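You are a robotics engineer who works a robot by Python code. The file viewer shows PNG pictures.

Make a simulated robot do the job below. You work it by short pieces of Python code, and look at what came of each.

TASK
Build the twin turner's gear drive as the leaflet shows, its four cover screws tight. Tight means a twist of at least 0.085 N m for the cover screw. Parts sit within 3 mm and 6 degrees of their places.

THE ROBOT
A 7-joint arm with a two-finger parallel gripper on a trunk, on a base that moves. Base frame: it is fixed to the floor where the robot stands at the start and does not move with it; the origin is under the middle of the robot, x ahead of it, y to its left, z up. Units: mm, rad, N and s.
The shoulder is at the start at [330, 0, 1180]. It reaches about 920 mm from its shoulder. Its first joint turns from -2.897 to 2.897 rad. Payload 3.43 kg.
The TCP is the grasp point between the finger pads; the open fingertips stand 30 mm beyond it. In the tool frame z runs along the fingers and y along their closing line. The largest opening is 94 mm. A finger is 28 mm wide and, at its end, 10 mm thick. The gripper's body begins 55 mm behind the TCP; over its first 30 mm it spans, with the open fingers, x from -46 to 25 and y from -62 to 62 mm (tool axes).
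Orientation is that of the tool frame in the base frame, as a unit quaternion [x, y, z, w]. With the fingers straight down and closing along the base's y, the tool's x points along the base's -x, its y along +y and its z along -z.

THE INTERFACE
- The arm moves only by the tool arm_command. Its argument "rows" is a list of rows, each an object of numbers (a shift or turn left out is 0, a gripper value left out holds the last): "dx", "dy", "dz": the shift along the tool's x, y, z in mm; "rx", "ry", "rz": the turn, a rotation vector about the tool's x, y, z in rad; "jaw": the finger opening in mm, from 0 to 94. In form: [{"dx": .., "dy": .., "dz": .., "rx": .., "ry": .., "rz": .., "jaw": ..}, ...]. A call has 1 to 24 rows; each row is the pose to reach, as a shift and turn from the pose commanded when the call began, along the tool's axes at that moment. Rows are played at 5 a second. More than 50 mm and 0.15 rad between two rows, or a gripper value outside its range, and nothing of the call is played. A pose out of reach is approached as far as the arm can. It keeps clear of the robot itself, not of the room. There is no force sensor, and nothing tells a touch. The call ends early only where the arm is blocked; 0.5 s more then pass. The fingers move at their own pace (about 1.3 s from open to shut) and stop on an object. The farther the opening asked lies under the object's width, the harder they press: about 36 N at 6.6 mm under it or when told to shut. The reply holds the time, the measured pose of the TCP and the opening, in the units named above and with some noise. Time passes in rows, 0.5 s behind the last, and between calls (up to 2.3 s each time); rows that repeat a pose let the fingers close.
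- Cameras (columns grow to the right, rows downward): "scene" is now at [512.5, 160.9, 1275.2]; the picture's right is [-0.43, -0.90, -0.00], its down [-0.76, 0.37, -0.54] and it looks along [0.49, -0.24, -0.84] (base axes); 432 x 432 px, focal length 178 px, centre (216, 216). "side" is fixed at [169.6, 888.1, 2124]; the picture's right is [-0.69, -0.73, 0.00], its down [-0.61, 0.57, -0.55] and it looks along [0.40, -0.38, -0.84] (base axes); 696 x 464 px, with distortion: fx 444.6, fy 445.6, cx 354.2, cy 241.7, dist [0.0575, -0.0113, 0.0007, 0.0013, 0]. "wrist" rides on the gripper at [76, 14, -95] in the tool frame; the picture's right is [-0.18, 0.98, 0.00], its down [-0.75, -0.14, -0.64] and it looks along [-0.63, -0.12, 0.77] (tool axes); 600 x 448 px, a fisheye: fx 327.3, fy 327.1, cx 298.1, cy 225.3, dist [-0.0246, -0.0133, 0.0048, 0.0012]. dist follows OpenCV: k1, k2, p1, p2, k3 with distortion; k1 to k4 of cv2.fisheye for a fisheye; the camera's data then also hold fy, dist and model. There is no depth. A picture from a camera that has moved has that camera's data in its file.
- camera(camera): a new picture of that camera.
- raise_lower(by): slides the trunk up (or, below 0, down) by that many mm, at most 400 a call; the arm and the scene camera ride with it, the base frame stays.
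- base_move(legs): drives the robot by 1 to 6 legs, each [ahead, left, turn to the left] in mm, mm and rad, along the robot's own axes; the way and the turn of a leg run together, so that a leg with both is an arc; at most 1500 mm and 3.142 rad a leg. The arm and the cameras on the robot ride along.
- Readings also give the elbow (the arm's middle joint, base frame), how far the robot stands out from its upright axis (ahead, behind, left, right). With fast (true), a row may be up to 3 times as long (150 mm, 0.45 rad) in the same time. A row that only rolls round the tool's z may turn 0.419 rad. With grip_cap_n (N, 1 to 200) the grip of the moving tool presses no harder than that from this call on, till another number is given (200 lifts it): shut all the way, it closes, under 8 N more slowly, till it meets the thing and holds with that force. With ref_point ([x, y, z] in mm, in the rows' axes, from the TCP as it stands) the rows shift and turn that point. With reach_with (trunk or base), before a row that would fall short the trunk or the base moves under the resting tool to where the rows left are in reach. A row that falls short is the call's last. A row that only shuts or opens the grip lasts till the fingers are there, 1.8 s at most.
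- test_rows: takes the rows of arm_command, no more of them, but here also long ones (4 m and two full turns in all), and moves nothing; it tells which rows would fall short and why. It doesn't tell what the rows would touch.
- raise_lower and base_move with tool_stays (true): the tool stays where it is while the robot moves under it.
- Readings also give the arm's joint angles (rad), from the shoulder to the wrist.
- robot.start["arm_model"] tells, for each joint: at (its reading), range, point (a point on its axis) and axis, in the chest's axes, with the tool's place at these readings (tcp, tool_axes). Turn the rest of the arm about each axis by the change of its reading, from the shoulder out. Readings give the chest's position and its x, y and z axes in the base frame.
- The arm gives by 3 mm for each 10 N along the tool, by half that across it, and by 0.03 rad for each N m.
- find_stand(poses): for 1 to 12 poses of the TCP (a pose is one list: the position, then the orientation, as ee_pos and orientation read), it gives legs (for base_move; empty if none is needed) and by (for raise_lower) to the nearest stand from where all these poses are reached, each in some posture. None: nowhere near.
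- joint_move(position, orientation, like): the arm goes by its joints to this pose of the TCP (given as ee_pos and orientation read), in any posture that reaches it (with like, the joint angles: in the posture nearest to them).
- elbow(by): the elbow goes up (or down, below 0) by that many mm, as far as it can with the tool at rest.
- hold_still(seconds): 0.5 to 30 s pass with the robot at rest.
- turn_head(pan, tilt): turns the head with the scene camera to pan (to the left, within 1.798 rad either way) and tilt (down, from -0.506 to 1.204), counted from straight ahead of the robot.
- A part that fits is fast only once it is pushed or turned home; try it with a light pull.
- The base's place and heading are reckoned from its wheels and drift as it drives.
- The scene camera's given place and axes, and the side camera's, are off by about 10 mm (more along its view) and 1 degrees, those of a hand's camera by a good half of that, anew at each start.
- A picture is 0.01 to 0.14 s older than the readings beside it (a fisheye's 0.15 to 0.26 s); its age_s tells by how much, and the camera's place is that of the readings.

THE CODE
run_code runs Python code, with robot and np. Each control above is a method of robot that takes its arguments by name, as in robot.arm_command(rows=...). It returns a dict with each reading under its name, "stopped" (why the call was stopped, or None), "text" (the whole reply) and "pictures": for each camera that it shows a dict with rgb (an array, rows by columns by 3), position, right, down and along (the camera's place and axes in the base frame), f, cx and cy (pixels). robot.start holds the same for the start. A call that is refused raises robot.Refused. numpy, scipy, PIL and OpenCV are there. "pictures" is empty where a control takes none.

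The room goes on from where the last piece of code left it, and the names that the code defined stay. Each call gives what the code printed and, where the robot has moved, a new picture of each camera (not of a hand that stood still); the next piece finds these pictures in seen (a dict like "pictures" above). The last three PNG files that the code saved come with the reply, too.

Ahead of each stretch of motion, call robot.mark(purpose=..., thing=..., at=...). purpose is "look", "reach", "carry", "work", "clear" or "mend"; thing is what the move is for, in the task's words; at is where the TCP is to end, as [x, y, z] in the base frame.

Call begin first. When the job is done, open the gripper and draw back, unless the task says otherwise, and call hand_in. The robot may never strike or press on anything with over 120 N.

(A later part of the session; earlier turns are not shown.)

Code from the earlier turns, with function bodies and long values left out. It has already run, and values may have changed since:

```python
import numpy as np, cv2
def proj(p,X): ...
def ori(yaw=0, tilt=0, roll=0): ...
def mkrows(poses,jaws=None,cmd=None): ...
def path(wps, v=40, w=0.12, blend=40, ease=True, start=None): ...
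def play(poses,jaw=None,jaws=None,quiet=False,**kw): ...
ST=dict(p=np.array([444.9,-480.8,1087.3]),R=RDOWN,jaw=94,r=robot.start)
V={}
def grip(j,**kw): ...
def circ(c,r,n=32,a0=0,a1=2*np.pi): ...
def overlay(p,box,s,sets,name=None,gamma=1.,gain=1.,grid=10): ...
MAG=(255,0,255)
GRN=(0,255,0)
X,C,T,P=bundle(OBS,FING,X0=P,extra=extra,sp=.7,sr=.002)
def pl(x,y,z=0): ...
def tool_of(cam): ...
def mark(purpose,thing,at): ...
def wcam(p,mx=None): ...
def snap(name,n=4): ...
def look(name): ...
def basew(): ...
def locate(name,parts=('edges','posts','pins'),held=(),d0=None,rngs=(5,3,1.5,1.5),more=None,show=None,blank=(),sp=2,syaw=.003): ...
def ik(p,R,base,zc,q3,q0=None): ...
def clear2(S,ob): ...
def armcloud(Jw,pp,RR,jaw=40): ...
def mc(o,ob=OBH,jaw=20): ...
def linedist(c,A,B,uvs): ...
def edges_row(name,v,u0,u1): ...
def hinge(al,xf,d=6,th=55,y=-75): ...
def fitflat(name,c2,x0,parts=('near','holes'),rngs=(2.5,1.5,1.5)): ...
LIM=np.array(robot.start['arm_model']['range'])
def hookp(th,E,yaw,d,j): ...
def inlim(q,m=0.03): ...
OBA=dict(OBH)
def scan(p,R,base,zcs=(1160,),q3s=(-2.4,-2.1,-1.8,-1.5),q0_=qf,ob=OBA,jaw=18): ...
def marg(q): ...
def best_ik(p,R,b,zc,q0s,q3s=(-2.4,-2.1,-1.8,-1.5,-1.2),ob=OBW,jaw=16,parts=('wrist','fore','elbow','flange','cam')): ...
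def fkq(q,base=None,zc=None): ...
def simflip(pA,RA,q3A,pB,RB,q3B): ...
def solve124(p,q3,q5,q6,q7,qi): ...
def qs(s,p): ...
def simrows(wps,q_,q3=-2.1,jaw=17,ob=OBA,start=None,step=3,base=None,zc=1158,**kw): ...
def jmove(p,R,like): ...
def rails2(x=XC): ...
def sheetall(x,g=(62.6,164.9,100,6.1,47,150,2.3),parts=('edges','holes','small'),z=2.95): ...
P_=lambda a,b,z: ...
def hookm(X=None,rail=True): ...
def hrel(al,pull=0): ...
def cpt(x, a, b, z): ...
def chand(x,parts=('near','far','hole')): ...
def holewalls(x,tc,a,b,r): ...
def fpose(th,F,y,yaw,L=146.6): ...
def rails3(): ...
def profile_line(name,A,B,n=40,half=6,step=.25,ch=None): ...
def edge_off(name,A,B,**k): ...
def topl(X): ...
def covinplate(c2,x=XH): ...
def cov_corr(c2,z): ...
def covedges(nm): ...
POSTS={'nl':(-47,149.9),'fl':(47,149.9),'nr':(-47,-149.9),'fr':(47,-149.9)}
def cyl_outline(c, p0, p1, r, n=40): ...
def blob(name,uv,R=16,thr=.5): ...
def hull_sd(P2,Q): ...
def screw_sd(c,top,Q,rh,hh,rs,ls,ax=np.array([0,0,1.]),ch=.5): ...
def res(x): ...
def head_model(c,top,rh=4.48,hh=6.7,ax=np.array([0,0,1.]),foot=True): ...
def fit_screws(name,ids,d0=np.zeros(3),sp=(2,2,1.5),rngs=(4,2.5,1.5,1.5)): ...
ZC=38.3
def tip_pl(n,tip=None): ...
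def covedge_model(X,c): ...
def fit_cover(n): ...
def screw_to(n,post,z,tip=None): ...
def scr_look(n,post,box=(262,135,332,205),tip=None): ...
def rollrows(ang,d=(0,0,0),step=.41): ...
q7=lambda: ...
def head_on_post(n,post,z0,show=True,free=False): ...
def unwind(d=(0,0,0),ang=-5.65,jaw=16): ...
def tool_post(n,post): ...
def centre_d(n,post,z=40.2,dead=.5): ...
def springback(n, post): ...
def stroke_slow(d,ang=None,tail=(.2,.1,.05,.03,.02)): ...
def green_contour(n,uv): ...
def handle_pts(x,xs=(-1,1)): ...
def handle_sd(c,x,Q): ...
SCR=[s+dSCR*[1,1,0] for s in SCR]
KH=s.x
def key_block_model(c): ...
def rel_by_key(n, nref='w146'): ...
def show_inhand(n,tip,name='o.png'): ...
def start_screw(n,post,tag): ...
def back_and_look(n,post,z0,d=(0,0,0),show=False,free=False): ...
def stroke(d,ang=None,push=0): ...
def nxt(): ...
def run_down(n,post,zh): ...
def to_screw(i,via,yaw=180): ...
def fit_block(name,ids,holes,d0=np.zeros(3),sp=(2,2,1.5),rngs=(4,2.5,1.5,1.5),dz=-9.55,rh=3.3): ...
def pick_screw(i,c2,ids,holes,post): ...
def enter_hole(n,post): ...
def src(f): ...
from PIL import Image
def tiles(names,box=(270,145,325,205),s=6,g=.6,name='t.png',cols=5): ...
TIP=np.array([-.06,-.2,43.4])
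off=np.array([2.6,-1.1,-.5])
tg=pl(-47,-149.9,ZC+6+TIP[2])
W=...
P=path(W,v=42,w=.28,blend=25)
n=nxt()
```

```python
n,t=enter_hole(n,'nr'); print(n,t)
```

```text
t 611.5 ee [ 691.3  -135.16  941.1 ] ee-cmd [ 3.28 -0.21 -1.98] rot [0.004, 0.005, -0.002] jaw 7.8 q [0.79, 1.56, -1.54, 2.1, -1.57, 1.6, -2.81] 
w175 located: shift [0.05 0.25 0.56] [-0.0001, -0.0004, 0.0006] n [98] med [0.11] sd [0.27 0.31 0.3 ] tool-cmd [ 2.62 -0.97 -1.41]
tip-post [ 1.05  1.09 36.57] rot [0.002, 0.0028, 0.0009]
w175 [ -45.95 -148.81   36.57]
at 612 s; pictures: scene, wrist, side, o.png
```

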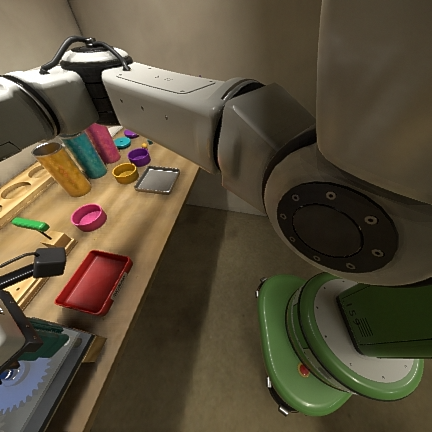

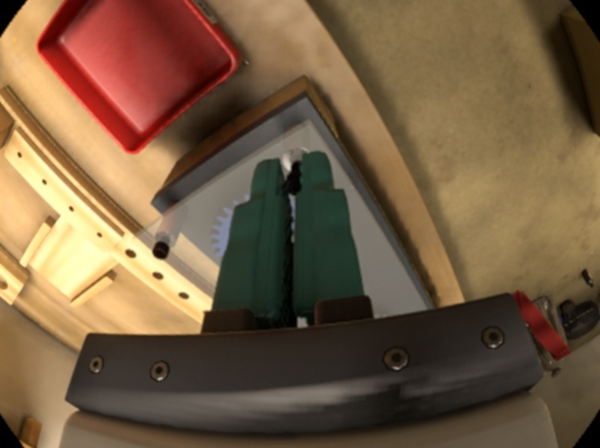

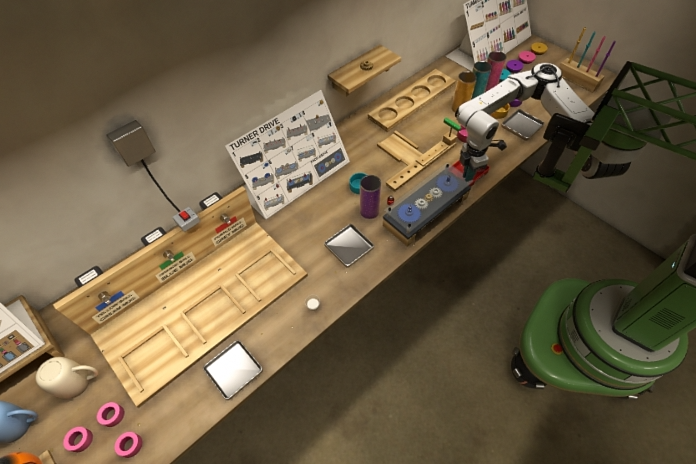

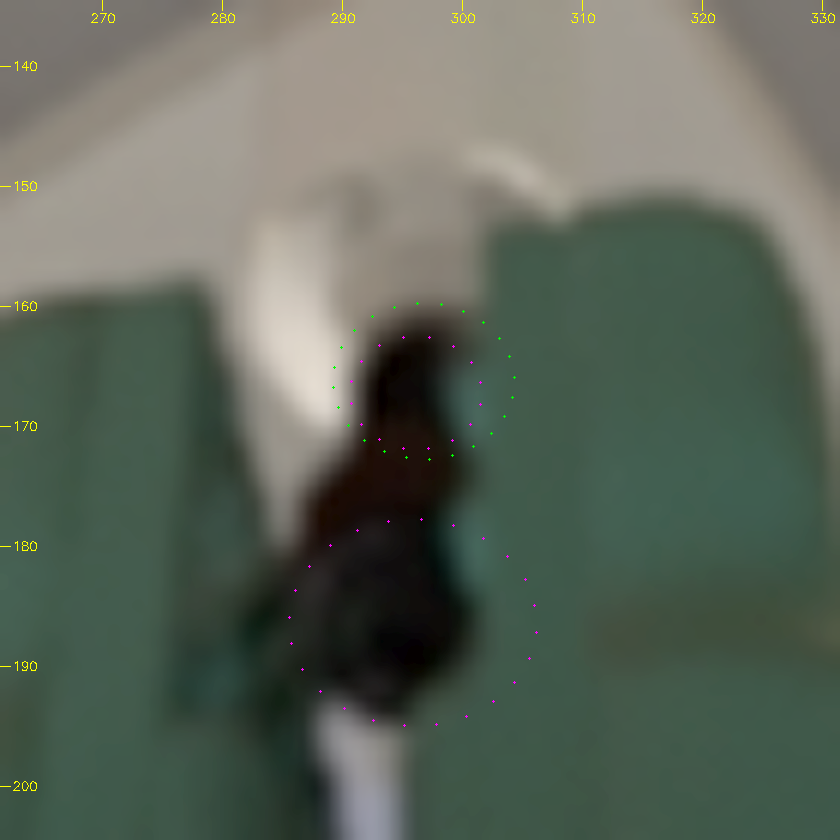

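```python
tag=nxt(); ok=start_screw(n,'nr',tag); print(ok,tag,q7())
```

```text
t 612.6 ee [ 689.86 -135.78  937.8 ] ee-cmd [ 2.8  -0.26  0.29] rot [0.004, 0.005, -0.002] jaw 7.8 q [0.8, 1.55, -1.55, 2.1, -1.57, 1.59, -2.81] 
w176a located: shift [ 0.03 -0.03  0.76] [-0.0005, -0.001, 0.0029] n [93] med [0.1] sd [0.27 0.31 0.32] tool-cmd [ 2.78 -1.31  0.78]
tip-post [ 0.23  0.21 33.19] rot [0.0033, 0.0036, 0.0008]
 t 616.0 ee [ 688.31 -134.89  936.2 ] ee-cmd [ 1.25  0.63 -1.31] rot [0.004, -0.004, -0.004] jaw 7.8 q [0.8, 1.67, -1.6, 2.11, -1.51, 1.49, 2.9] 
 t 616.5 ee [ 688.31 -134.89  936.2 ] ee-cmd [ 1.25  0.63 -1.31] rot [0.004, -0.004, -0.004] jaw 7.8 q [0.8, 1.67, -1.6, 2.11, -1.51, 1.49, 2.9] 
w176b located: shift [ 0.67 -0.4   1.14] [0.0014, -0.0021, -0.0015] n [89] med [0.13] sd [0.28 0.29 0.25] tool-cmd [ 2.27 -1.38 -0.27]
tip-post [ 0.01  0.35 32.14] rot [0.0053, -0.0035, -0.0035]
advance -1.0466296141202065
True w176 2.904
at 616 s; pictures: scene, wrist, side, o.png
```

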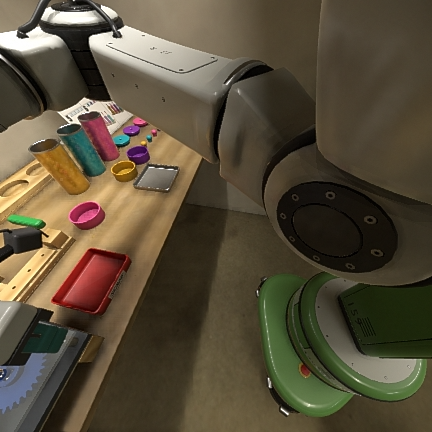

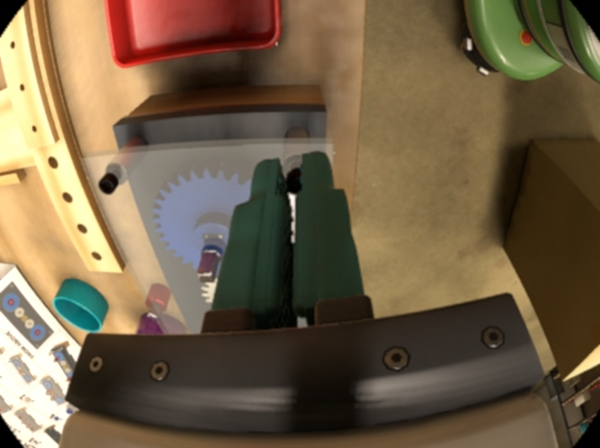

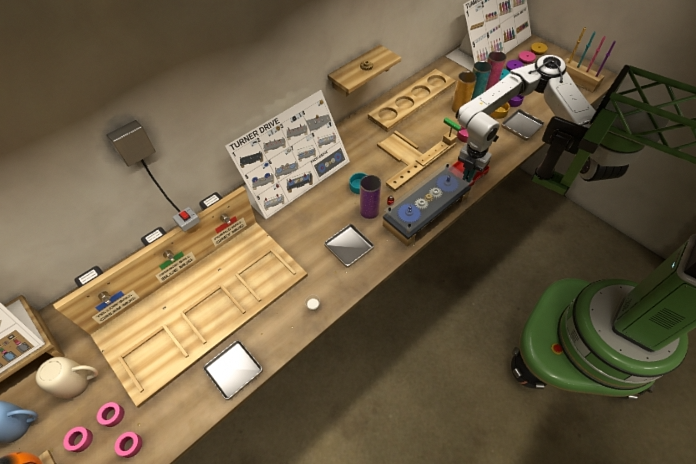

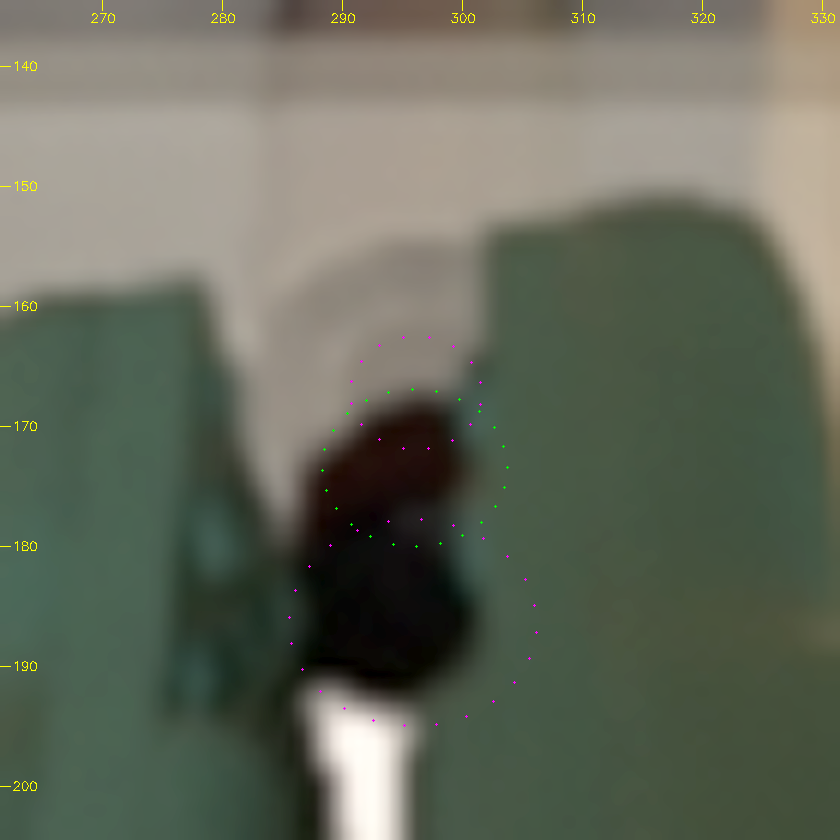

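```python
n=nxt(); zh=back_and_look(n,'nr',48.3,d=(0,0,0))[0]
for i in range(3):
    d=centre_d(n,'nr',z=40.9,dead=.7); d[:2]*=.7; stroke(d); n=nxt(); z2=back_and_look(n,'nr',zh-.87,show=(i==2))[0]
    print('advance',zh-z2)
    if not(.3<zh-z2<1.4): break
    zh=z2
```

```text
t 620.6 ee [ 688.39 -135.19  936.  ] ee-cmd [ 1.33  0.33 -1.51] rot [0.003, 0.007, -0.001] jaw 16.0 q [0.8, 1.59, -1.53, 2.1, -1.53, 1.59, -2.8] 
 t 621.1 ee [ 688.7  -135.11  936.3 ] ee-cmd [ 1.63  0.41 -1.21] rot [0.004, 0.005, -0.001] jaw 16.0 q [0.8, 1.59, -1.53, 2.1, -1.53, 1.59, -2.8] 
w177 located: shift [ 0.63 -0.37  0.77] [0.0001, -0.0019, 0.0009] n [96] med [0.11] sd [0.18 0.28 0.22] tool-cmd [ 2.54 -1.62 -0.26]
head top z [48.52  0.01 -0.02] [25] [0.44] tool-post [-0.05 -0.21 44.65]
 t 630.7 ee [ 689.85 -134.17  932.6 ] ee-cmd [ 2.79  1.35 -1.92] rot [-0.0, 0.004, -0.001] jaw 16.0 q [0.79, 1.6, -1.53, 2.1, -1.52, 1.59, -2.79] 
 t 631.2 ee [ 689.96 -134.08  932.6 ] ee-cmd [ 2.89  1.44 -1.92] rot [-0.0, 0.004, -0.001] jaw 16.0 q [0.79, 1.6, -1.53, 2.1, -1.52, 1.59, -2.79] 
w178 located: shift [-0.42 -0.66  1.26] [-0.0011, -0.0004, 0.0011] n [93] med [0.1] sd [0.18 0.29 0.25] tool-cmd [ 2.44 -0.55 -0.53]
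head top z [47.94  0.02 -0.02] [27] [0.5] tool-post [-0.17  0.85 41.38]
advance 0.5808890099036006
 t 639.2 ee [ 690.   -136.89  933.7 ] ee-cmd [ 2.94 -0.89 -0.82] rot [-0.0, 0.004, -0.003] jaw 16.2 q [0.8, 1.61, -1.53, 2.1, -1.51, 1.58, -2.78] 
 t 639.7 ee [ 690.   -136.79  933.7 ] ee-cmd [ 2.95 -0.79 -0.82] rot [-0.001, 0.006, -0.003] jaw 16.2 q [0.8, 1.61, -1.53, 2.1, -1.51, 1.58, -2.78] 
w179 located: shift [-0.2  -0.53  0.31] [0.0001, -0.0016, 0.0025] n [95] med [0.11] sd [0.19 0.29 0.23] tool-cmd [ 2.75 -2.01 -1.24]
head top z [46.67  0.03 -0.03] [21] [0.27] tool-post [ 0.16 -1.08 40.68]
advance 1.2785659619480256
 t 648.2 ee [ 689.63 -136.26  933.  ] ee-cmd [ 2.57 -0.87 -1.52] rot [0.002, 0.004, 0.005] jaw 15.4 q [0.8, 1.61, -1.52, 2.1, -1.51, 1.59, -2.79] 
 t 648.7 ee [ 689.73 -136.27  932.9 ] ee-cmd [ 2.67 -0.88 -1.62] rot [0.003, 0.007, 0.001] jaw 15.4 q [0.8, 1.61, -1.52, 2.1, -1.51, 1.59, -2.79] 
w180 located: shift [ 0.57 -0.95  1.33] [-0.0009, -0.0004, 0.0006] n [93] med [0.11] sd [0.2  0.29 0.28] tool-cmd [ 2.76 -2.64 -0.38]
head top z [45.8   0.02 -0.02] [22] [0.54] tool-post [ 0.18 -1.1  41.53]
advance 0.8677336743457928
at 649 s; pictures: scene, wrist, side, o.png
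```

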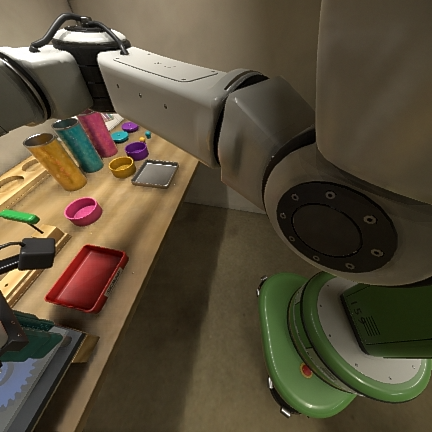

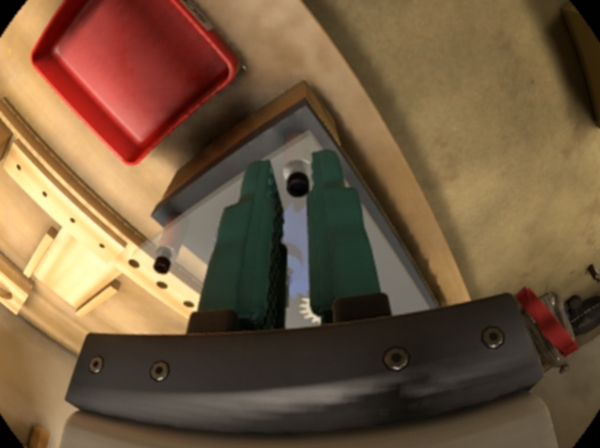

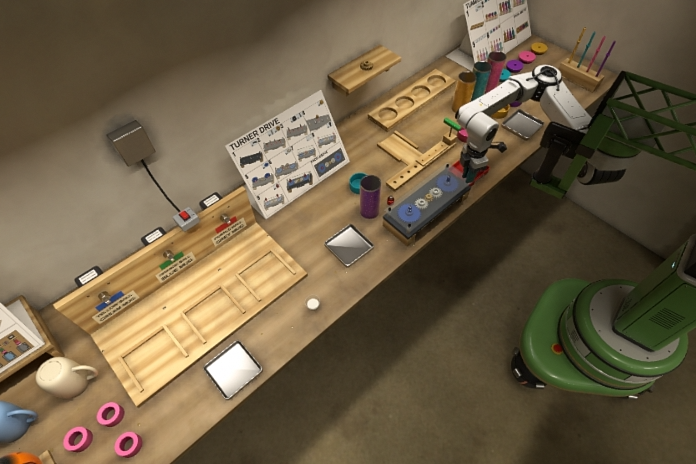

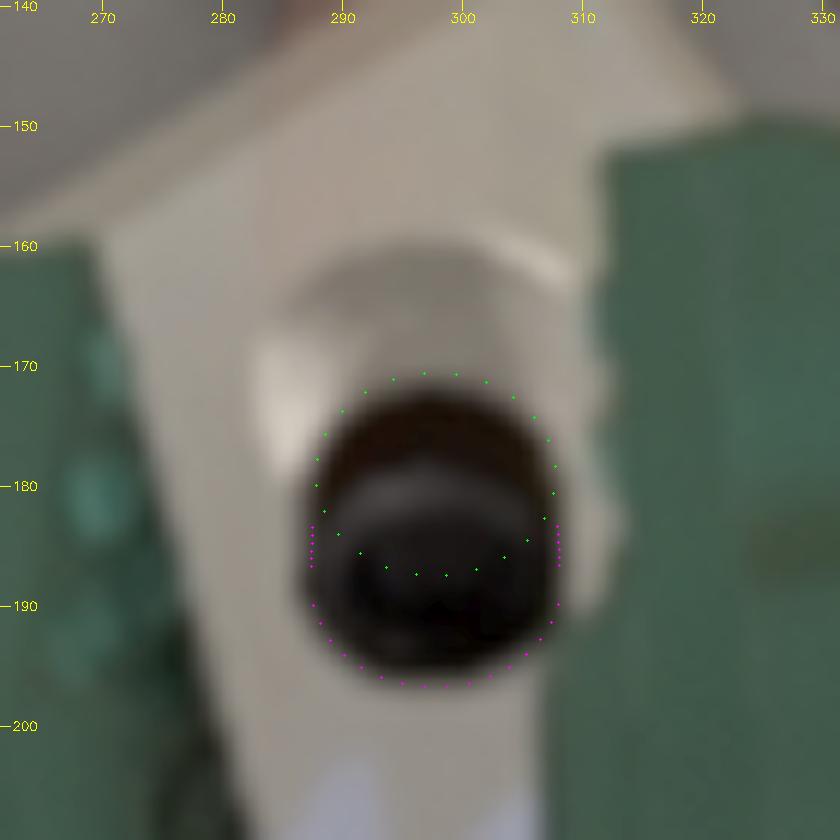

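```python
d=centre_d(n,'nr',z=40.3,dead=.7); d[:2]*=.7; stroke(d); n=nxt(); z2=back_and_look(n,'nr',zh-.87)[0]; print(zh-z2, ST['r'].keys()); print(ST['r']['text'])
```

```text
t 656.6 ee [ 688.83 -134.52  931.  ] ee-cmd [ 1.76  0.26 -2.53] rot [0.002, 0.004, 0.007] jaw 15.8 q [0.8, 1.61, -1.52, 2.1, -1.51, 1.59, -2.78] 
 t 657.1 ee [ 688.83 -134.52  931.  ] ee-cmd [ 1.76  0.26 -2.53] rot [0.005, 0.003, 0.001] jaw 15.8 q [0.8, 1.61, -1.52, 2.1, -1.51, 1.59, -2.78] 
w181 located: shift [ 0.31 -0.78  1.35] [-0.0002, -0.0017, 0.0027] n [90] med [0.1] sd [0.24 0.31 0.29] tool-cmd [ 2.09 -1.38 -0.66]
head top z [44.97  0.01 -0.02] [28] [0.28] tool-post [-0.51  0.77 40.27]
0.8306648104757528 dict_keys(['stopped', 'text', 'time', 'ee_pos', 'orientation', 'grip_width', 'joint angles', 'elbow', 'trunk travel left (down, up)', 'robot x, y, heading', 'stands out', 'chest position', 'chest axes', 'head pan, tilt', 'pictures'])
time: 657.1
ee_pos: [697.1, -106.0, 931.0]
orientation: [-0.561, 0.828, 0.003, 0.0]
grip_width: 15.8
joint angles: [0.796, 1.606, -1.525, 2.105, -1.513, 1.588, -2.775]
elbow: [719.9, -437.6, 1129.4]
trunk travel left (down, up): [-312.0, 298.0]
robot x, y, heading: [67.1, -353.1, 0.25]
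stands out: [781.0, 450.0, 345.0, 334.0]
chest position: [385.5, -274.7, 1114.1]
chest axes: [[0.9694, 0.2455, -0.0002], [-0.2455, 0.9694, 0.0], [0.0002, 0.0, 1.0]]
head pan, tilt: [-1.548, 0.901]
at 657 s; pictures: scene, wrist, side
```

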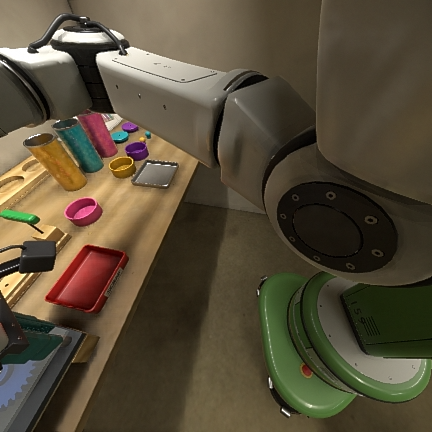

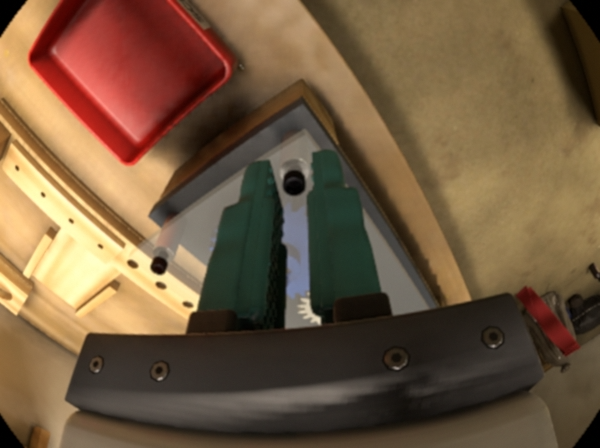

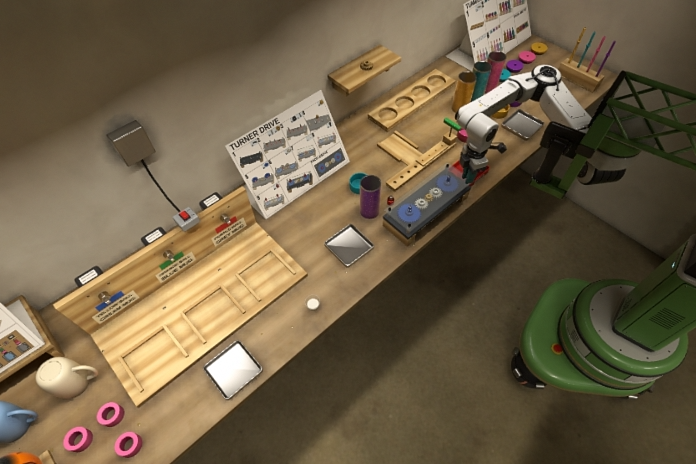

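```python
stroke((0.2,-0.3,0),ang=4.8); grip(16)
n=nxt(); look(n); locate(n,('edges','posts'),sp=2,syaw=.004,rngs=(3,2,1.5,1.5)); print(head_on_post(n,'nr',44.5,show=True), q7())
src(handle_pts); print(KH); print(OBA)
```

```text
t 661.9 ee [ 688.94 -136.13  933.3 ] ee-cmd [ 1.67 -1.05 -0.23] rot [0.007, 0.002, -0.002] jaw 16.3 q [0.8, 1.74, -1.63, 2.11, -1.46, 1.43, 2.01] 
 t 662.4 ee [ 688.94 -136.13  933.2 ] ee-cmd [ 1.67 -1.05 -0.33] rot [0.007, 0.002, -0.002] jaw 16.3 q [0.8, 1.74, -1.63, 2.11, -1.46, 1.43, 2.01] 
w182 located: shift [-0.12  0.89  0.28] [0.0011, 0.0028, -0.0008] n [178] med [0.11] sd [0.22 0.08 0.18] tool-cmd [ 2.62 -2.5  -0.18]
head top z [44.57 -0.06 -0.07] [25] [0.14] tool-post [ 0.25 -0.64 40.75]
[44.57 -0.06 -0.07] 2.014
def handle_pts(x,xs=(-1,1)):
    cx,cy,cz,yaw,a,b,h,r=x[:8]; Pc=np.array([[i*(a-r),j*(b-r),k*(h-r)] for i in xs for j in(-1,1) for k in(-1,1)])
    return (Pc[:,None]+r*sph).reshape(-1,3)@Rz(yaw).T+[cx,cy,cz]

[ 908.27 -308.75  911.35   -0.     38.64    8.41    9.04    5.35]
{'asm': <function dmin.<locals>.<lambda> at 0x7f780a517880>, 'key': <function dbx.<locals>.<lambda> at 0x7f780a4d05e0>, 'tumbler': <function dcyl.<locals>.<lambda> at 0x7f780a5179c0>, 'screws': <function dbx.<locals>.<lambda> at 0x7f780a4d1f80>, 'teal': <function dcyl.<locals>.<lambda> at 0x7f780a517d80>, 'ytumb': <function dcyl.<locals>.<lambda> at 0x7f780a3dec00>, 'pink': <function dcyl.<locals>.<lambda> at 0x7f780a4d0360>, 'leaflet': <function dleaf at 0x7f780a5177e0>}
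at 662 s; pictures: scene, wrist, side, o.png
```

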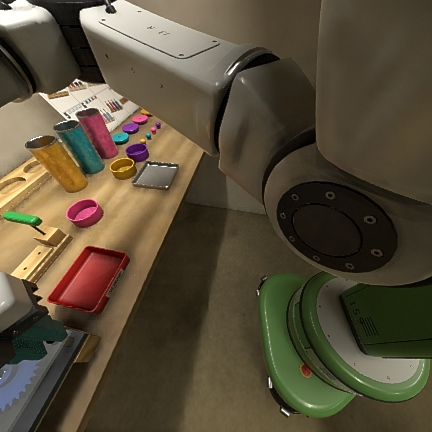

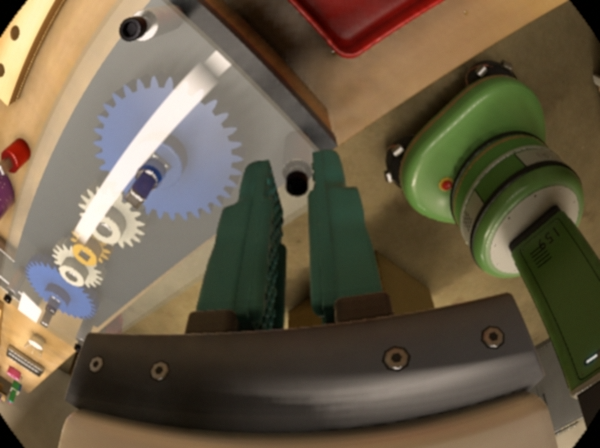

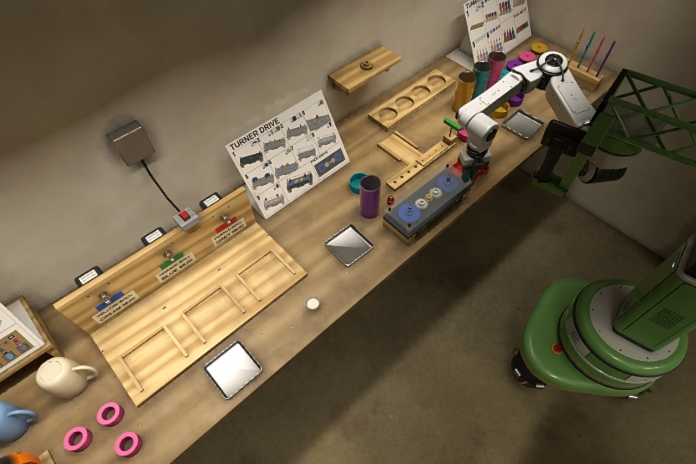

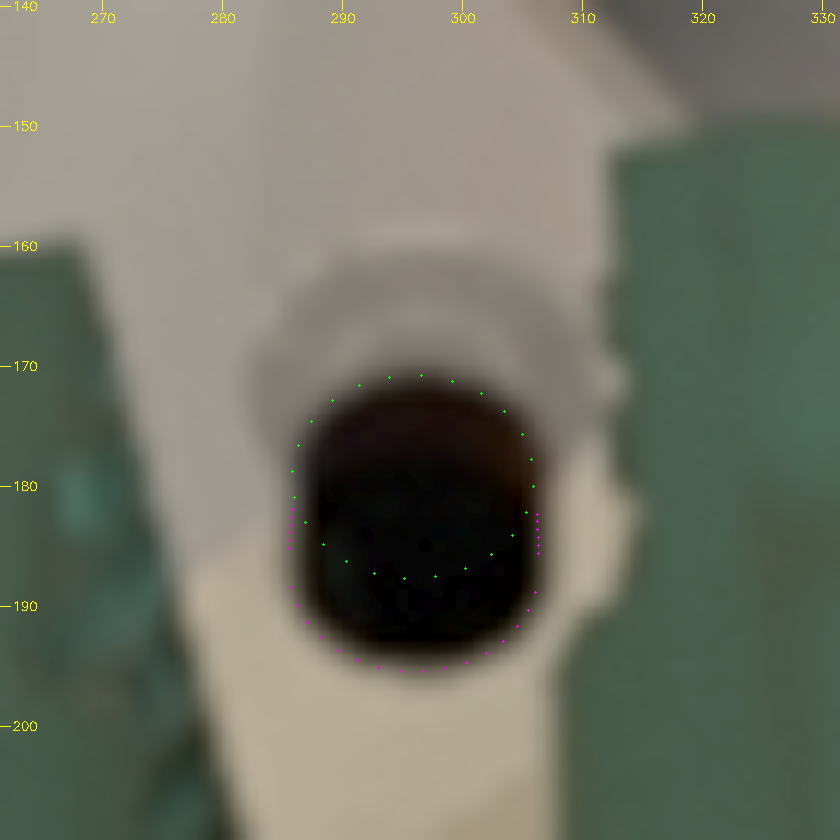

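```python
snap('w182s',24)
tiles(['w182s'],box=(113,9,157,49),s=20,g=.4,name='t.png',cols=1)
im=V['w182s']['f32']; c=C['w182']; cc=V['w182s']
# rectified view of the head's top
def rect(c,img,X0,half=8,s=50,g=.45,mx=None):
    N=int(2*half*s); u=(np.arange(N)-N/2)/s; gx,gy=np.meshgrid(u,u); X=np.c_[X0[0]-gy.ravel(),X0[1]-gx.ravel(),np.full(N*N,X0[2])]
    uv=proj(c,X).reshape(N,N,2).astype(np.float32); o=cv2.remap(img.astype(np.float32),uv[...,0],uv[...,1],cv2.INTER_CUBIC)
    return (np.clip(o/(mx or 255),0,1)**g*255).astype(np.uint8)
A=rect(c,im,pl(47,-149.9,44.4),half=7,s=45,mx=120); B=rect(C['w162'] if 'w162' in C else wcam(V['w162']),V['w162']['f32'],pl(-47,149.9,44.8),half=7,s=45,mx=120)
Image.fromarray(np.hstack([A,B])).save('o.png')
```

```text
at 662 s; pictures: t.png, o.png
```

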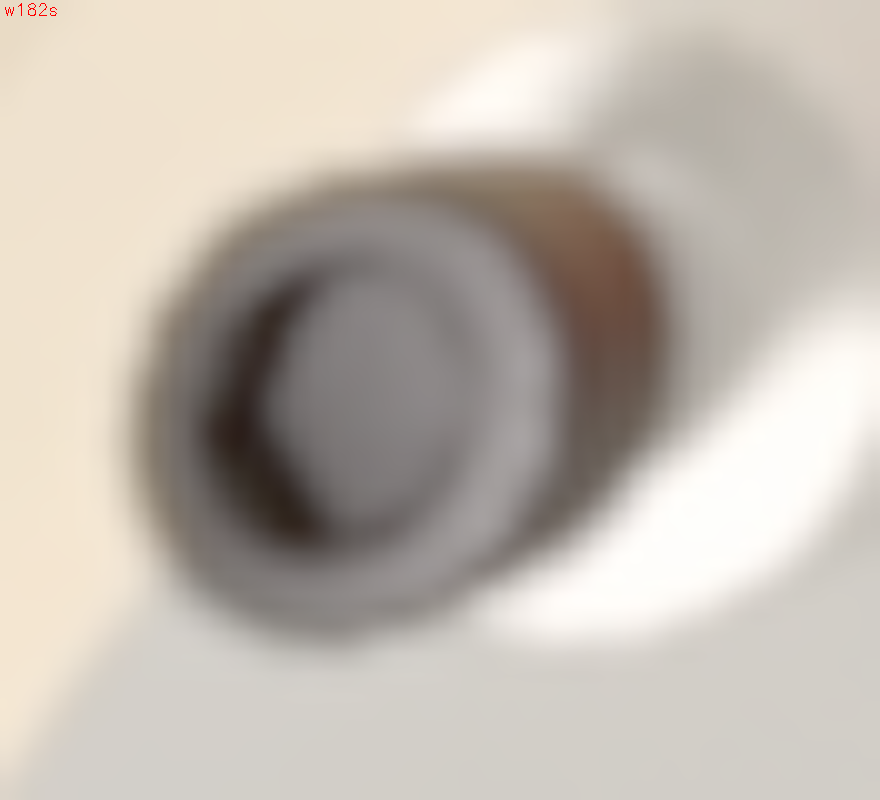

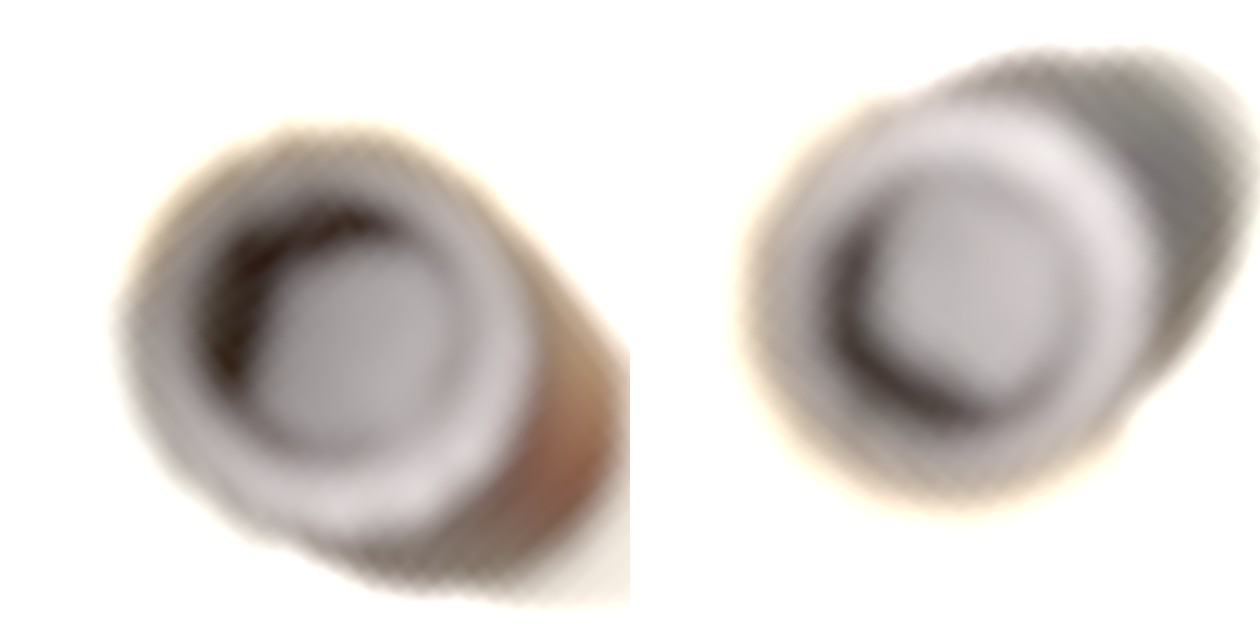

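```python
for t in (15,-15): print(t, ori(180,t).apply([76,14,-95]), ori(180,t).apply([0,0,1]))
def yaw_of(R): 
    y=R.apply([0,1,0]); return np.degrees(np.arctan2(-y[0],y[1]))
print(yaw_of(ST['R']), yaw_of(ori(33,15)))
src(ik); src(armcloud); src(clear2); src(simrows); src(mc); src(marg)
```

```text
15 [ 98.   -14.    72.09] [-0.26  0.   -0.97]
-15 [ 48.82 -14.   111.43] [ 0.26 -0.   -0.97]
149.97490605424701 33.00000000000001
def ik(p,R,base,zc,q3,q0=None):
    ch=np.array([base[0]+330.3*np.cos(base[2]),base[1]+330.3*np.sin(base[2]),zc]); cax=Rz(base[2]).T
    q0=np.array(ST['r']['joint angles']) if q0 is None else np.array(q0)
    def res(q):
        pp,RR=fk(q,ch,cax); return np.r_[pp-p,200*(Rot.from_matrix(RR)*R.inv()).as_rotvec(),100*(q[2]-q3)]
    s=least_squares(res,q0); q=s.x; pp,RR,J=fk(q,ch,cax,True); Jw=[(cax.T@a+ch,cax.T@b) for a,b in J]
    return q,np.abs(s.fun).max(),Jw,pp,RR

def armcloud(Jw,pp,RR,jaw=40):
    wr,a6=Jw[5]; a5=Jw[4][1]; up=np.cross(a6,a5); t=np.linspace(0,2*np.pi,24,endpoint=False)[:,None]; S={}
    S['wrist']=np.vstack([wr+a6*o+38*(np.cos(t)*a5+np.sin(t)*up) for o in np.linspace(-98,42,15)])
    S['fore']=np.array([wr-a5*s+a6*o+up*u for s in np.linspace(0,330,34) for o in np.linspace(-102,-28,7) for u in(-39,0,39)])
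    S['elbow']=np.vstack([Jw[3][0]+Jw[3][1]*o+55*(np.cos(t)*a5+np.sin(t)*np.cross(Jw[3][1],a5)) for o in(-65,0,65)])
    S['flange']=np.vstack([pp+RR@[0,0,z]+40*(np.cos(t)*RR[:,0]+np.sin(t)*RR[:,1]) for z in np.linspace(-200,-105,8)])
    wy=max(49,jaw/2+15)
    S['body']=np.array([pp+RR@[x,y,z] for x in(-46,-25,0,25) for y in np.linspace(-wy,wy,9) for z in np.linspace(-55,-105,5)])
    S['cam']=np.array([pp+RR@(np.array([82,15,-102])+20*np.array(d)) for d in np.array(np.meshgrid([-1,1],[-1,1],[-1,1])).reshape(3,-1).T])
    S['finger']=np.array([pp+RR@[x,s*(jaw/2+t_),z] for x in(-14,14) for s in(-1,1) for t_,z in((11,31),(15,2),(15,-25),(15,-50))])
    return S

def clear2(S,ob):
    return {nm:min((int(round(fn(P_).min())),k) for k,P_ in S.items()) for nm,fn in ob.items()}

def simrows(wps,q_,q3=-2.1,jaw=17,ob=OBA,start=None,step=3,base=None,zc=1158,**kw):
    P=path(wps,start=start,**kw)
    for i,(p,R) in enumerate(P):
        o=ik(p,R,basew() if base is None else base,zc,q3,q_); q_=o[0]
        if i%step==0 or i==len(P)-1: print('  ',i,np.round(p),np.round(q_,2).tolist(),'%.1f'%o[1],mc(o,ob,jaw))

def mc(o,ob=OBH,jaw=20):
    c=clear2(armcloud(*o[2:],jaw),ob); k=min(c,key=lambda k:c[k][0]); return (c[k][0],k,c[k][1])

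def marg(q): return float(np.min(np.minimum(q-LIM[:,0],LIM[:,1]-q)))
at 662 s; pictures: none, as the robot has not moved
```

```python
print(LIM)
b=basew(); q0=np.array(ST['r']['joint angles'])
for nm,p in [('key',KH[:3]),('keyup',KH[:3]+[0,0,110])]+[(k,pl(*POSTS[k],44.4+93)) for k in POSTS]:
    print(nm); q_=q0.copy()
    for y in (90,135,180,225,270,315,360,405):
        o=ik(p,ori(y,15),b,1114,-1.6,q_); q_=o[0]; 
        t=robot.test_rows(rows=mkrows([(p,ori(y,15))]))['text'] if y<330 else ''
        print('  ',y,np.round(q_,2).tolist(),'%.1f'%o[1],'marg %.2f'%marg(q_),mc(o,{k:v for k,v in OBA.items() if k!='key'},17),t[:70])
```

```text
[[-2.86  2.86]
 [-1.15  2.16]
 [-2.57  2.57]
 [ 0.03  2.57]
 [-2.86  2.86]
 [-2.01  2.01]
 [-3.    3.  ]]
key
   90 [1.07, 1.55, -1.6, 1.39, -1.35, 1.41, 2.06] 0.0 marg 0.60 (51, 'screws', 'finger') every row is in reach
   135 [0.96, 1.55, -1.6, 1.22, -1.33, 1.62, 1.24] 0.0 marg 0.39 (47, 'screws', 'finger') every row is in reach
   180 [0.86, 1.56, -1.6, 1.15, -1.44, 1.77, 0.49] 0.0 marg 0.23 (47, 'screws', 'finger') every row is in reach
   225 [0.83, 1.59, -1.6, 1.23, -1.6, 1.81, -0.2] 0.0 marg 0.20 (47, 'screws', 'finger') every row is in reach
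   270 [0.88, 1.61, -1.6, 1.41, -1.73, 1.72, -0.87] 0.0 marg 0.29 (47, 'screws', 'finger') every row is in reach
   315 [0.98, 1.63, -1.6, 1.57, -1.78, 1.54, -1.56] 0.0 marg 0.46 (47, 'screws', 'finger') every row is in reach
   360 [1.08, 1.62, -1.6, 1.63, -1.71, 1.35, -2.38] 0.0 marg 0.55 (47, 'screws', 'finger') 
   405 [1.12, 1.58, -1.6, 1.55, -1.52, 1.28, -3.31] 0.0 marg -0.31 (47, 'screws', 'finger') 
keyup
   90 [1.06, 1.78, -1.6, 1.36, -1.13, 1.47, 2.05] 0.0 marg 0.38 (152, 'pink', 'finger') every row is in reach
   135 [0.95, 1.76, -1.6, 1.19, -1.14, 1.7, 1.24] 0.0 marg 0.30 (139, 'ytumb', 'cam') every row is in reach
   180 [0.85, 1.77, -1.6, 1.11, -1.26, 1.87, 0.48] 0.0 marg 0.14 (149, 'pink', 'finger') every row is in reach
   225 [0.82, 1.8, -1.6, 1.18, -1.41, 1.88, -0.24] 0.0 marg 0.12 (153, 'pink', 'finger') every row is in reach
   270 [0.88, 1.84, -1.6, 1.36, -1.51, 1.76, -0.92] 0.0 marg 0.25 (154, 'pink', 'finger') every row is in reach
   315 [0.98, 1.89, -1.6, 1.52, -1.51, 1.54, -1.63] 0.0 marg 0.28 (150, 'pink', 'finger') every row is in reach
   360 [1.09, 1.89, -1.6, 1.59, -1.42, 1.34, -2.44] 0.0 marg 0.28 (148, 'pink', 'finger') 
   405 [1.13, 1.84, -1.6, 1.52, -1.25, 1.3, -3.35] 0.0 marg -0.35 (149, 'pink', 'finger') 
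nl
   90 [0.11, 1.79, -1.6, 1.51, -1.35, 1.29, 3.15] 0.0 marg -0.15 (65, 'asm', 'finger') every row is in reach
   135 [0.07, 1.74, -1.6, 1.36, -1.2, 1.41, 2.25] 0.0 marg 0.42 (72, 'asm', 'finger') every row is in reach
   180 [-0.04, 1.71, -1.6, 1.17, -1.17, 1.64, 1.41] 0.0 marg 0.36 (64, 'asm', 'finger') every row is in reach
   225 [-0.15, 1.72, -1.6, 1.06, -1.28, 1.83, 0.64] 0.0 marg 0.18 (63, 'asm', 'finger') every row is in reach
   270 [-0.19, 1.74, -1.6, 1.1, -1.43, 1.88, -0.09] 0.0 marg 0.12 (63, 'asm', 'finger') every row is in reach
   315 [-0.15, 1.78, -1.6, 1.27, -1.54, 1.8, -0.77] 0.0 marg 0.21 (69, 'asm', 'finger') every row is in reach
   360 [-0.06, 1.82, -1.6, 1.45, -1.58, 1.6, -1.45] 0.0 marg 0.35 (63, 'asm', 'finger') 
   405 [0.06, 1.83, -1.6, 1.55, -1.52, 1.39, -2.23] 0.0 marg 0.33 (63, 'asm', 'finger') 
fl
   90 [0.11, 1.74, -1.6, 1.22, -1.33, 1.35, 2.87] 0.0 marg 0.13 (38, 'tumbler', 'finger') every row is in reach
   135 [0.03, 1.7, -1.6, 1.02, -1.2, 1.51, 1.96] 0.0 marg 0.46 (40, 'tumbler', 'finger') every row is in reach
   180 [-0.11, 1.69, -1.6, 0.77, -1.23, 1.76, 1.1] 0.0 marg 0.25 (54, 'tumbler', 'finger') every row is in reach
   225 [-0.23, 1.7, -1.6, 0.62, -1.4, 1.91, 0.28] 0.0 marg 0.10 (40, 'tumbler', 'finger') every row is in reach
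   270 [-0.24, 1.72, -1.6, 0.74, -1.55, 1.9, -0.42] 0.0 marg 0.10 (38, 'tumbler', 'finger') every row is in reach
   315 [-0.15, 1.75, -1.6, 0.99, -1.63, 1.78, -1.06] 0.0 marg 0.23 (31, 'tumbler', 'finger') every row is in reach
   360 [-0.03, 1.78, -1.6, 1.2, -1.62, 1.58, -1.72] 0.0 marg 0.38 (40, 'tumbler', 'finger') 
   405 [0.07, 1.78, -1.6, 1.29, -1.52, 1.39, -2.51] 0.0 marg 0.39 (31, 'tumbler', 'finger') 
nr
   90 [1.01, 1.98, -1.6, 2.16, -1.16, 1.08, 2.83] 0.0 marg 0.17 (63, 'asm', 'finger') every row is in reach
   135 [0.93, 1.88, -1.6, 2.03, -1.07, 1.3, 2.0] 0.0 marg 0.29 (63, 'asm', 'finger') every row is in reach
   180 [0.81, 1.84, -1.6, 1.94, -1.07, 1.52, 1.28] 0.0 marg 0.32 (64, 'asm', 'finger') every row is in reach
   225 [0.71, 1.86, -1.6, 1.93, -1.16, 1.66, 0.6] 0.0 marg 0.30 (72, 'asm', 'finger') every row is in reach
   270 [0.67, 1.93, -1.6, 2.0, -1.27, 1.66, -0.07] 0.0 marg 0.23 (65, 'asm', 'finger') every row is in reach
   315 [0.72, 2.04, -1.6, 2.13, -1.37, 1.49, -0.78] 0.0 marg 0.12 (63, 'asm', 'finger') every row is in reach
   360 [0.85, 2.14, -1.6, 2.23, -1.39, 1.2, -1.56] 0.0 marg 0.02 (63, 'asm', 'finger') 
   405 [0.98, 2.11, -1.6, 2.24, -1.31, 1.01, -2.49] 0.0 marg 0.05 (69, 'asm', 'finger') 
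fr
   90 [0.93, 1.84, -1.6, 1.85, -1.19, 1.24, 2.64] 0.0 marg 0.32 (63, 'asm', 'finger') every row is in reach
   135 [0.84, 1.78, -1.6, 1.71, -1.11, 1.45, 1.81] 0.0 marg 0.38 (69, 'asm', 'finger') every row is in reach
   180 [0.73, 1.77, -1.6, 1.61, -1.14, 1.66, 1.07] 0.0 marg 0.34 (63, 'asm', 'finger') every row is in reach
   225 [0.65, 1.79, -1.6, 1.61, -1.26, 1.78, 0.36] 0.0 marg 0.23 (63, 'asm', 'finger') every row is in reach
   270 [0.64, 1.85, -1.6, 1.71, -1.39, 1.75, -0.33] 0.0 marg 0.25 (65, 'asm', 'finger') every row is in reach
   315 [0.7, 1.92, -1.6, 1.85, -1.47, 1.58, -1.03] 0.0 marg 0.25 (72, 'asm', 'finger') every row is in reach
   360 [0.82, 1.97, -1.6, 1.96, -1.47, 1.33, -1.8] 0.0 marg 0.20 (64, 'asm', 'finger') 
   405 [0.92, 1.93, -1.6, 1.95, -1.36, 1.18, -2.71] 0.0 marg 0.23 (63, 'asm', 'finger')
at 662 s; pictures: scene, wrist, side
```

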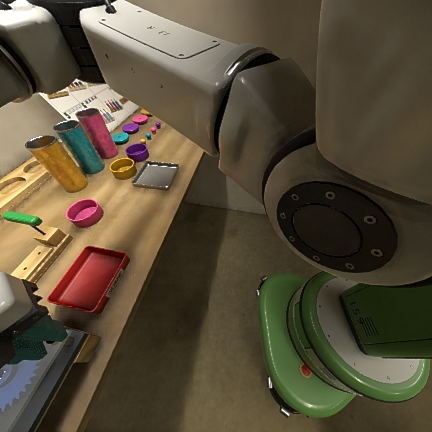

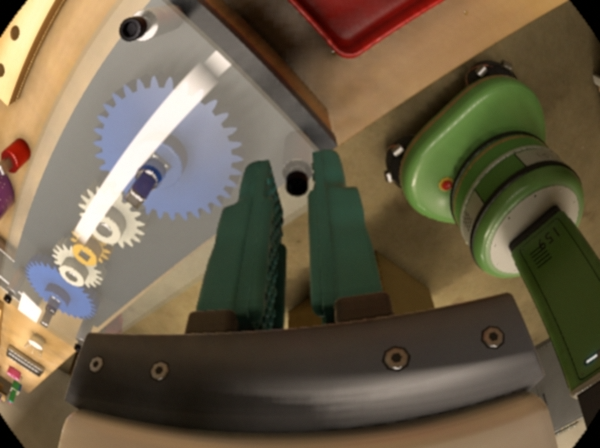

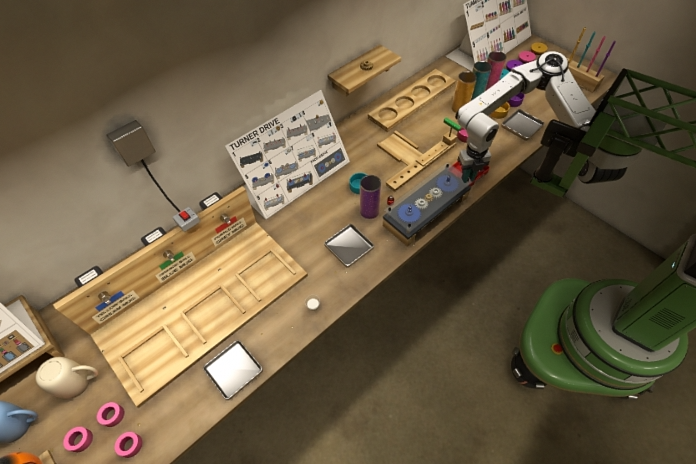

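```python
off=np.array([2.6,-1.3,-1.2]); tg=KH[:3].copy(); mark('reach','hex key',tg)
W=[(ST['p']+[0,0,22],ST['R']),(np.array([800,-230,985.]),ori(168,9)),(tg+[-4,3,75]-off,ori(180,15)),(tg+[0,0,35]-off,ori(180,15)),(tg-off,ori(180,15))]
P=path(W,v=42,w=.145,blend=25); print(len(P),np.round([p for p,R in P],0).tolist()); txt=robot.test_rows(rows=mkrows(P))['text']; print(txt)
if 'every row' in txt:
    play(P,jaws=[16]+[36]*(len(P)-1)); n=nxt(); look(n); print(n)
```

```text
12 [[691.0, -138.0, 955.0], [719.0, -161.0, 964.0], [747.0, -185.0, 971.0], [775.0, -209.0, 978.0], [804.0, -233.0, 984.0], [834.0, -255.0, 986.0], [865.0, -277.0, 987.0], [895.0, -300.0, 985.0], [905.0, -307.0, 951.0], [906.0, -307.0, 925.0], [906.0, -307.0, 914.0], [906.0, -307.0, 913.0]]
every row is in reach
 t 665.3 ee [ 907.81 -306.27  911.8 ] ee-cmd [ 2.14  1.18 -0.75] rot [0.003, 0.003, 0.0] jaw 36.2 q [0.86, 1.63, -1.72, 1.16, -1.32, 1.69, 0.48] 
 t 665.8 ee [ 907.82 -306.17  911.7 ] ee-cmd [ 2.15  1.28 -0.85] rot [0.003, 0.003, 0.0] jaw 36.2 q [0.86, 1.63, -1.72, 1.16, -1.32, 1.69, 0.48] 
w183
at 666 s; pictures: scene, wrist, side
```

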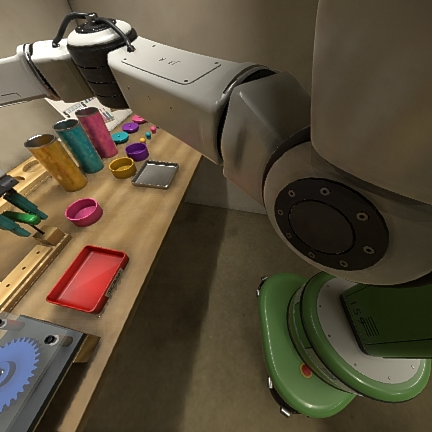

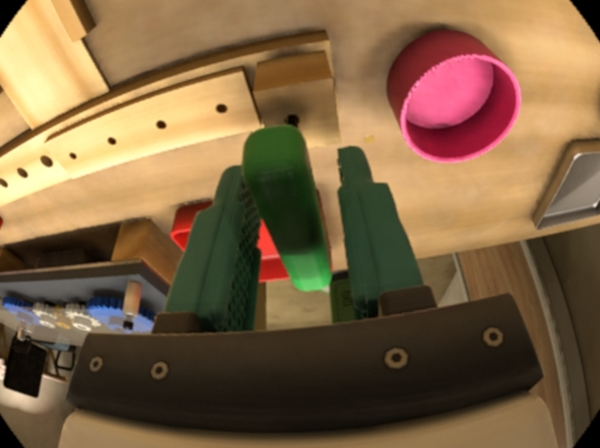

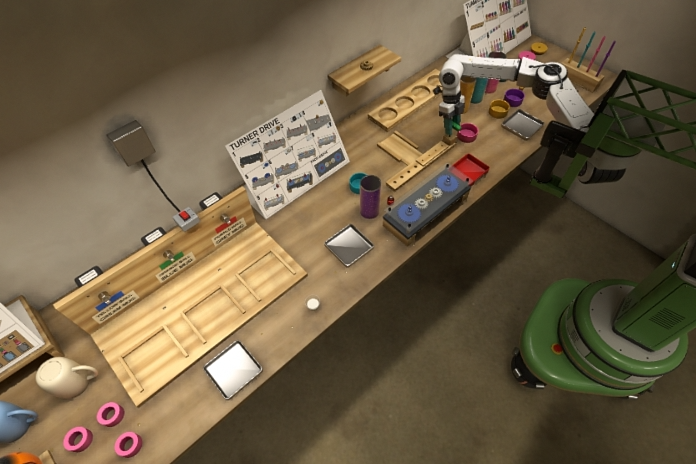

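```python
c2=fit_block('w183',(),(0,1,2,3),d0=np.array([0,0,0.])); print('tool',tool_of(c2)[0], tool_of(wcam(V['w183']))[0])
c=wcam(V['w183'])
H=handle_pts(KH)
overlay(c2,(200,60,400,310),4,[(proj(c2,H[::3]),MAG),(proj(c2,circ(np.array([908.3,-309.1,848.5]),3,24)[0]),GRN),(proj(c2,circ(SCR[3]+[0,0,-9.55],3.3,24)[0]),GRN)],name='o.png',grid=20,gamma=.7)
```

```text
shift [-0.95  0.16  1.59] [96] [0.5] [0.12 0.14 0.19]
tool [ 907.85 -308.85  913.05] [ 908.8  -309.01  911.46]
at 666 s; pictures: o.png
```

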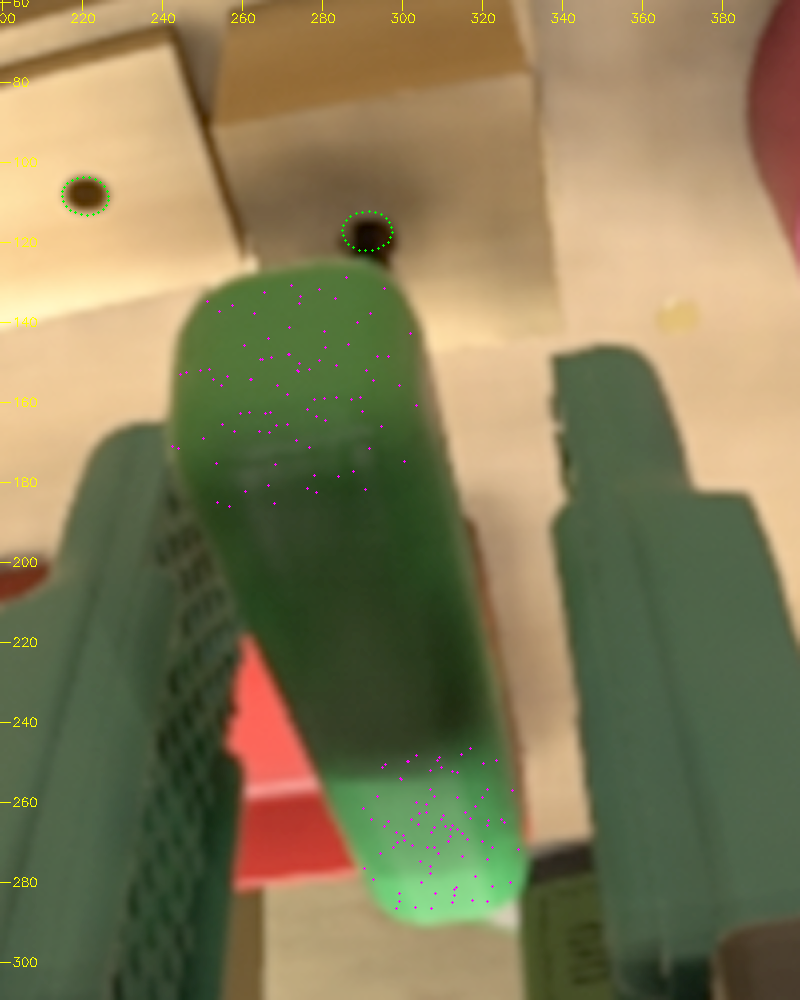

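```python
KEYP=(ST['p'].copy(),ST['R'])
play([(ST['p'].copy(),ST['R'])]*2,jaw=0,grip_cap_n=10); n=nxt(); look(n); print(n)
```

```text
t 667.7 ee [ 907.81 -306.37  912.5 ] ee-cmd [ 2.14  1.08 -0.05] rot [0.004, 0.007, 0.0] jaw 22.2 q [0.85, 1.63, -1.72, 1.16, -1.32, 1.7, 0.48] 
 t 668.2 ee [ 907.81 -306.37  912.5 ] ee-cmd [ 2.14  1.08 -0.05] rot [0.004, 0.007, 0.0] jaw 22.2 q [0.85, 1.63, -1.72, 1.16, -1.32, 1.7, 0.48] 
w184
at 668 s; pictures: scene, wrist, side
```

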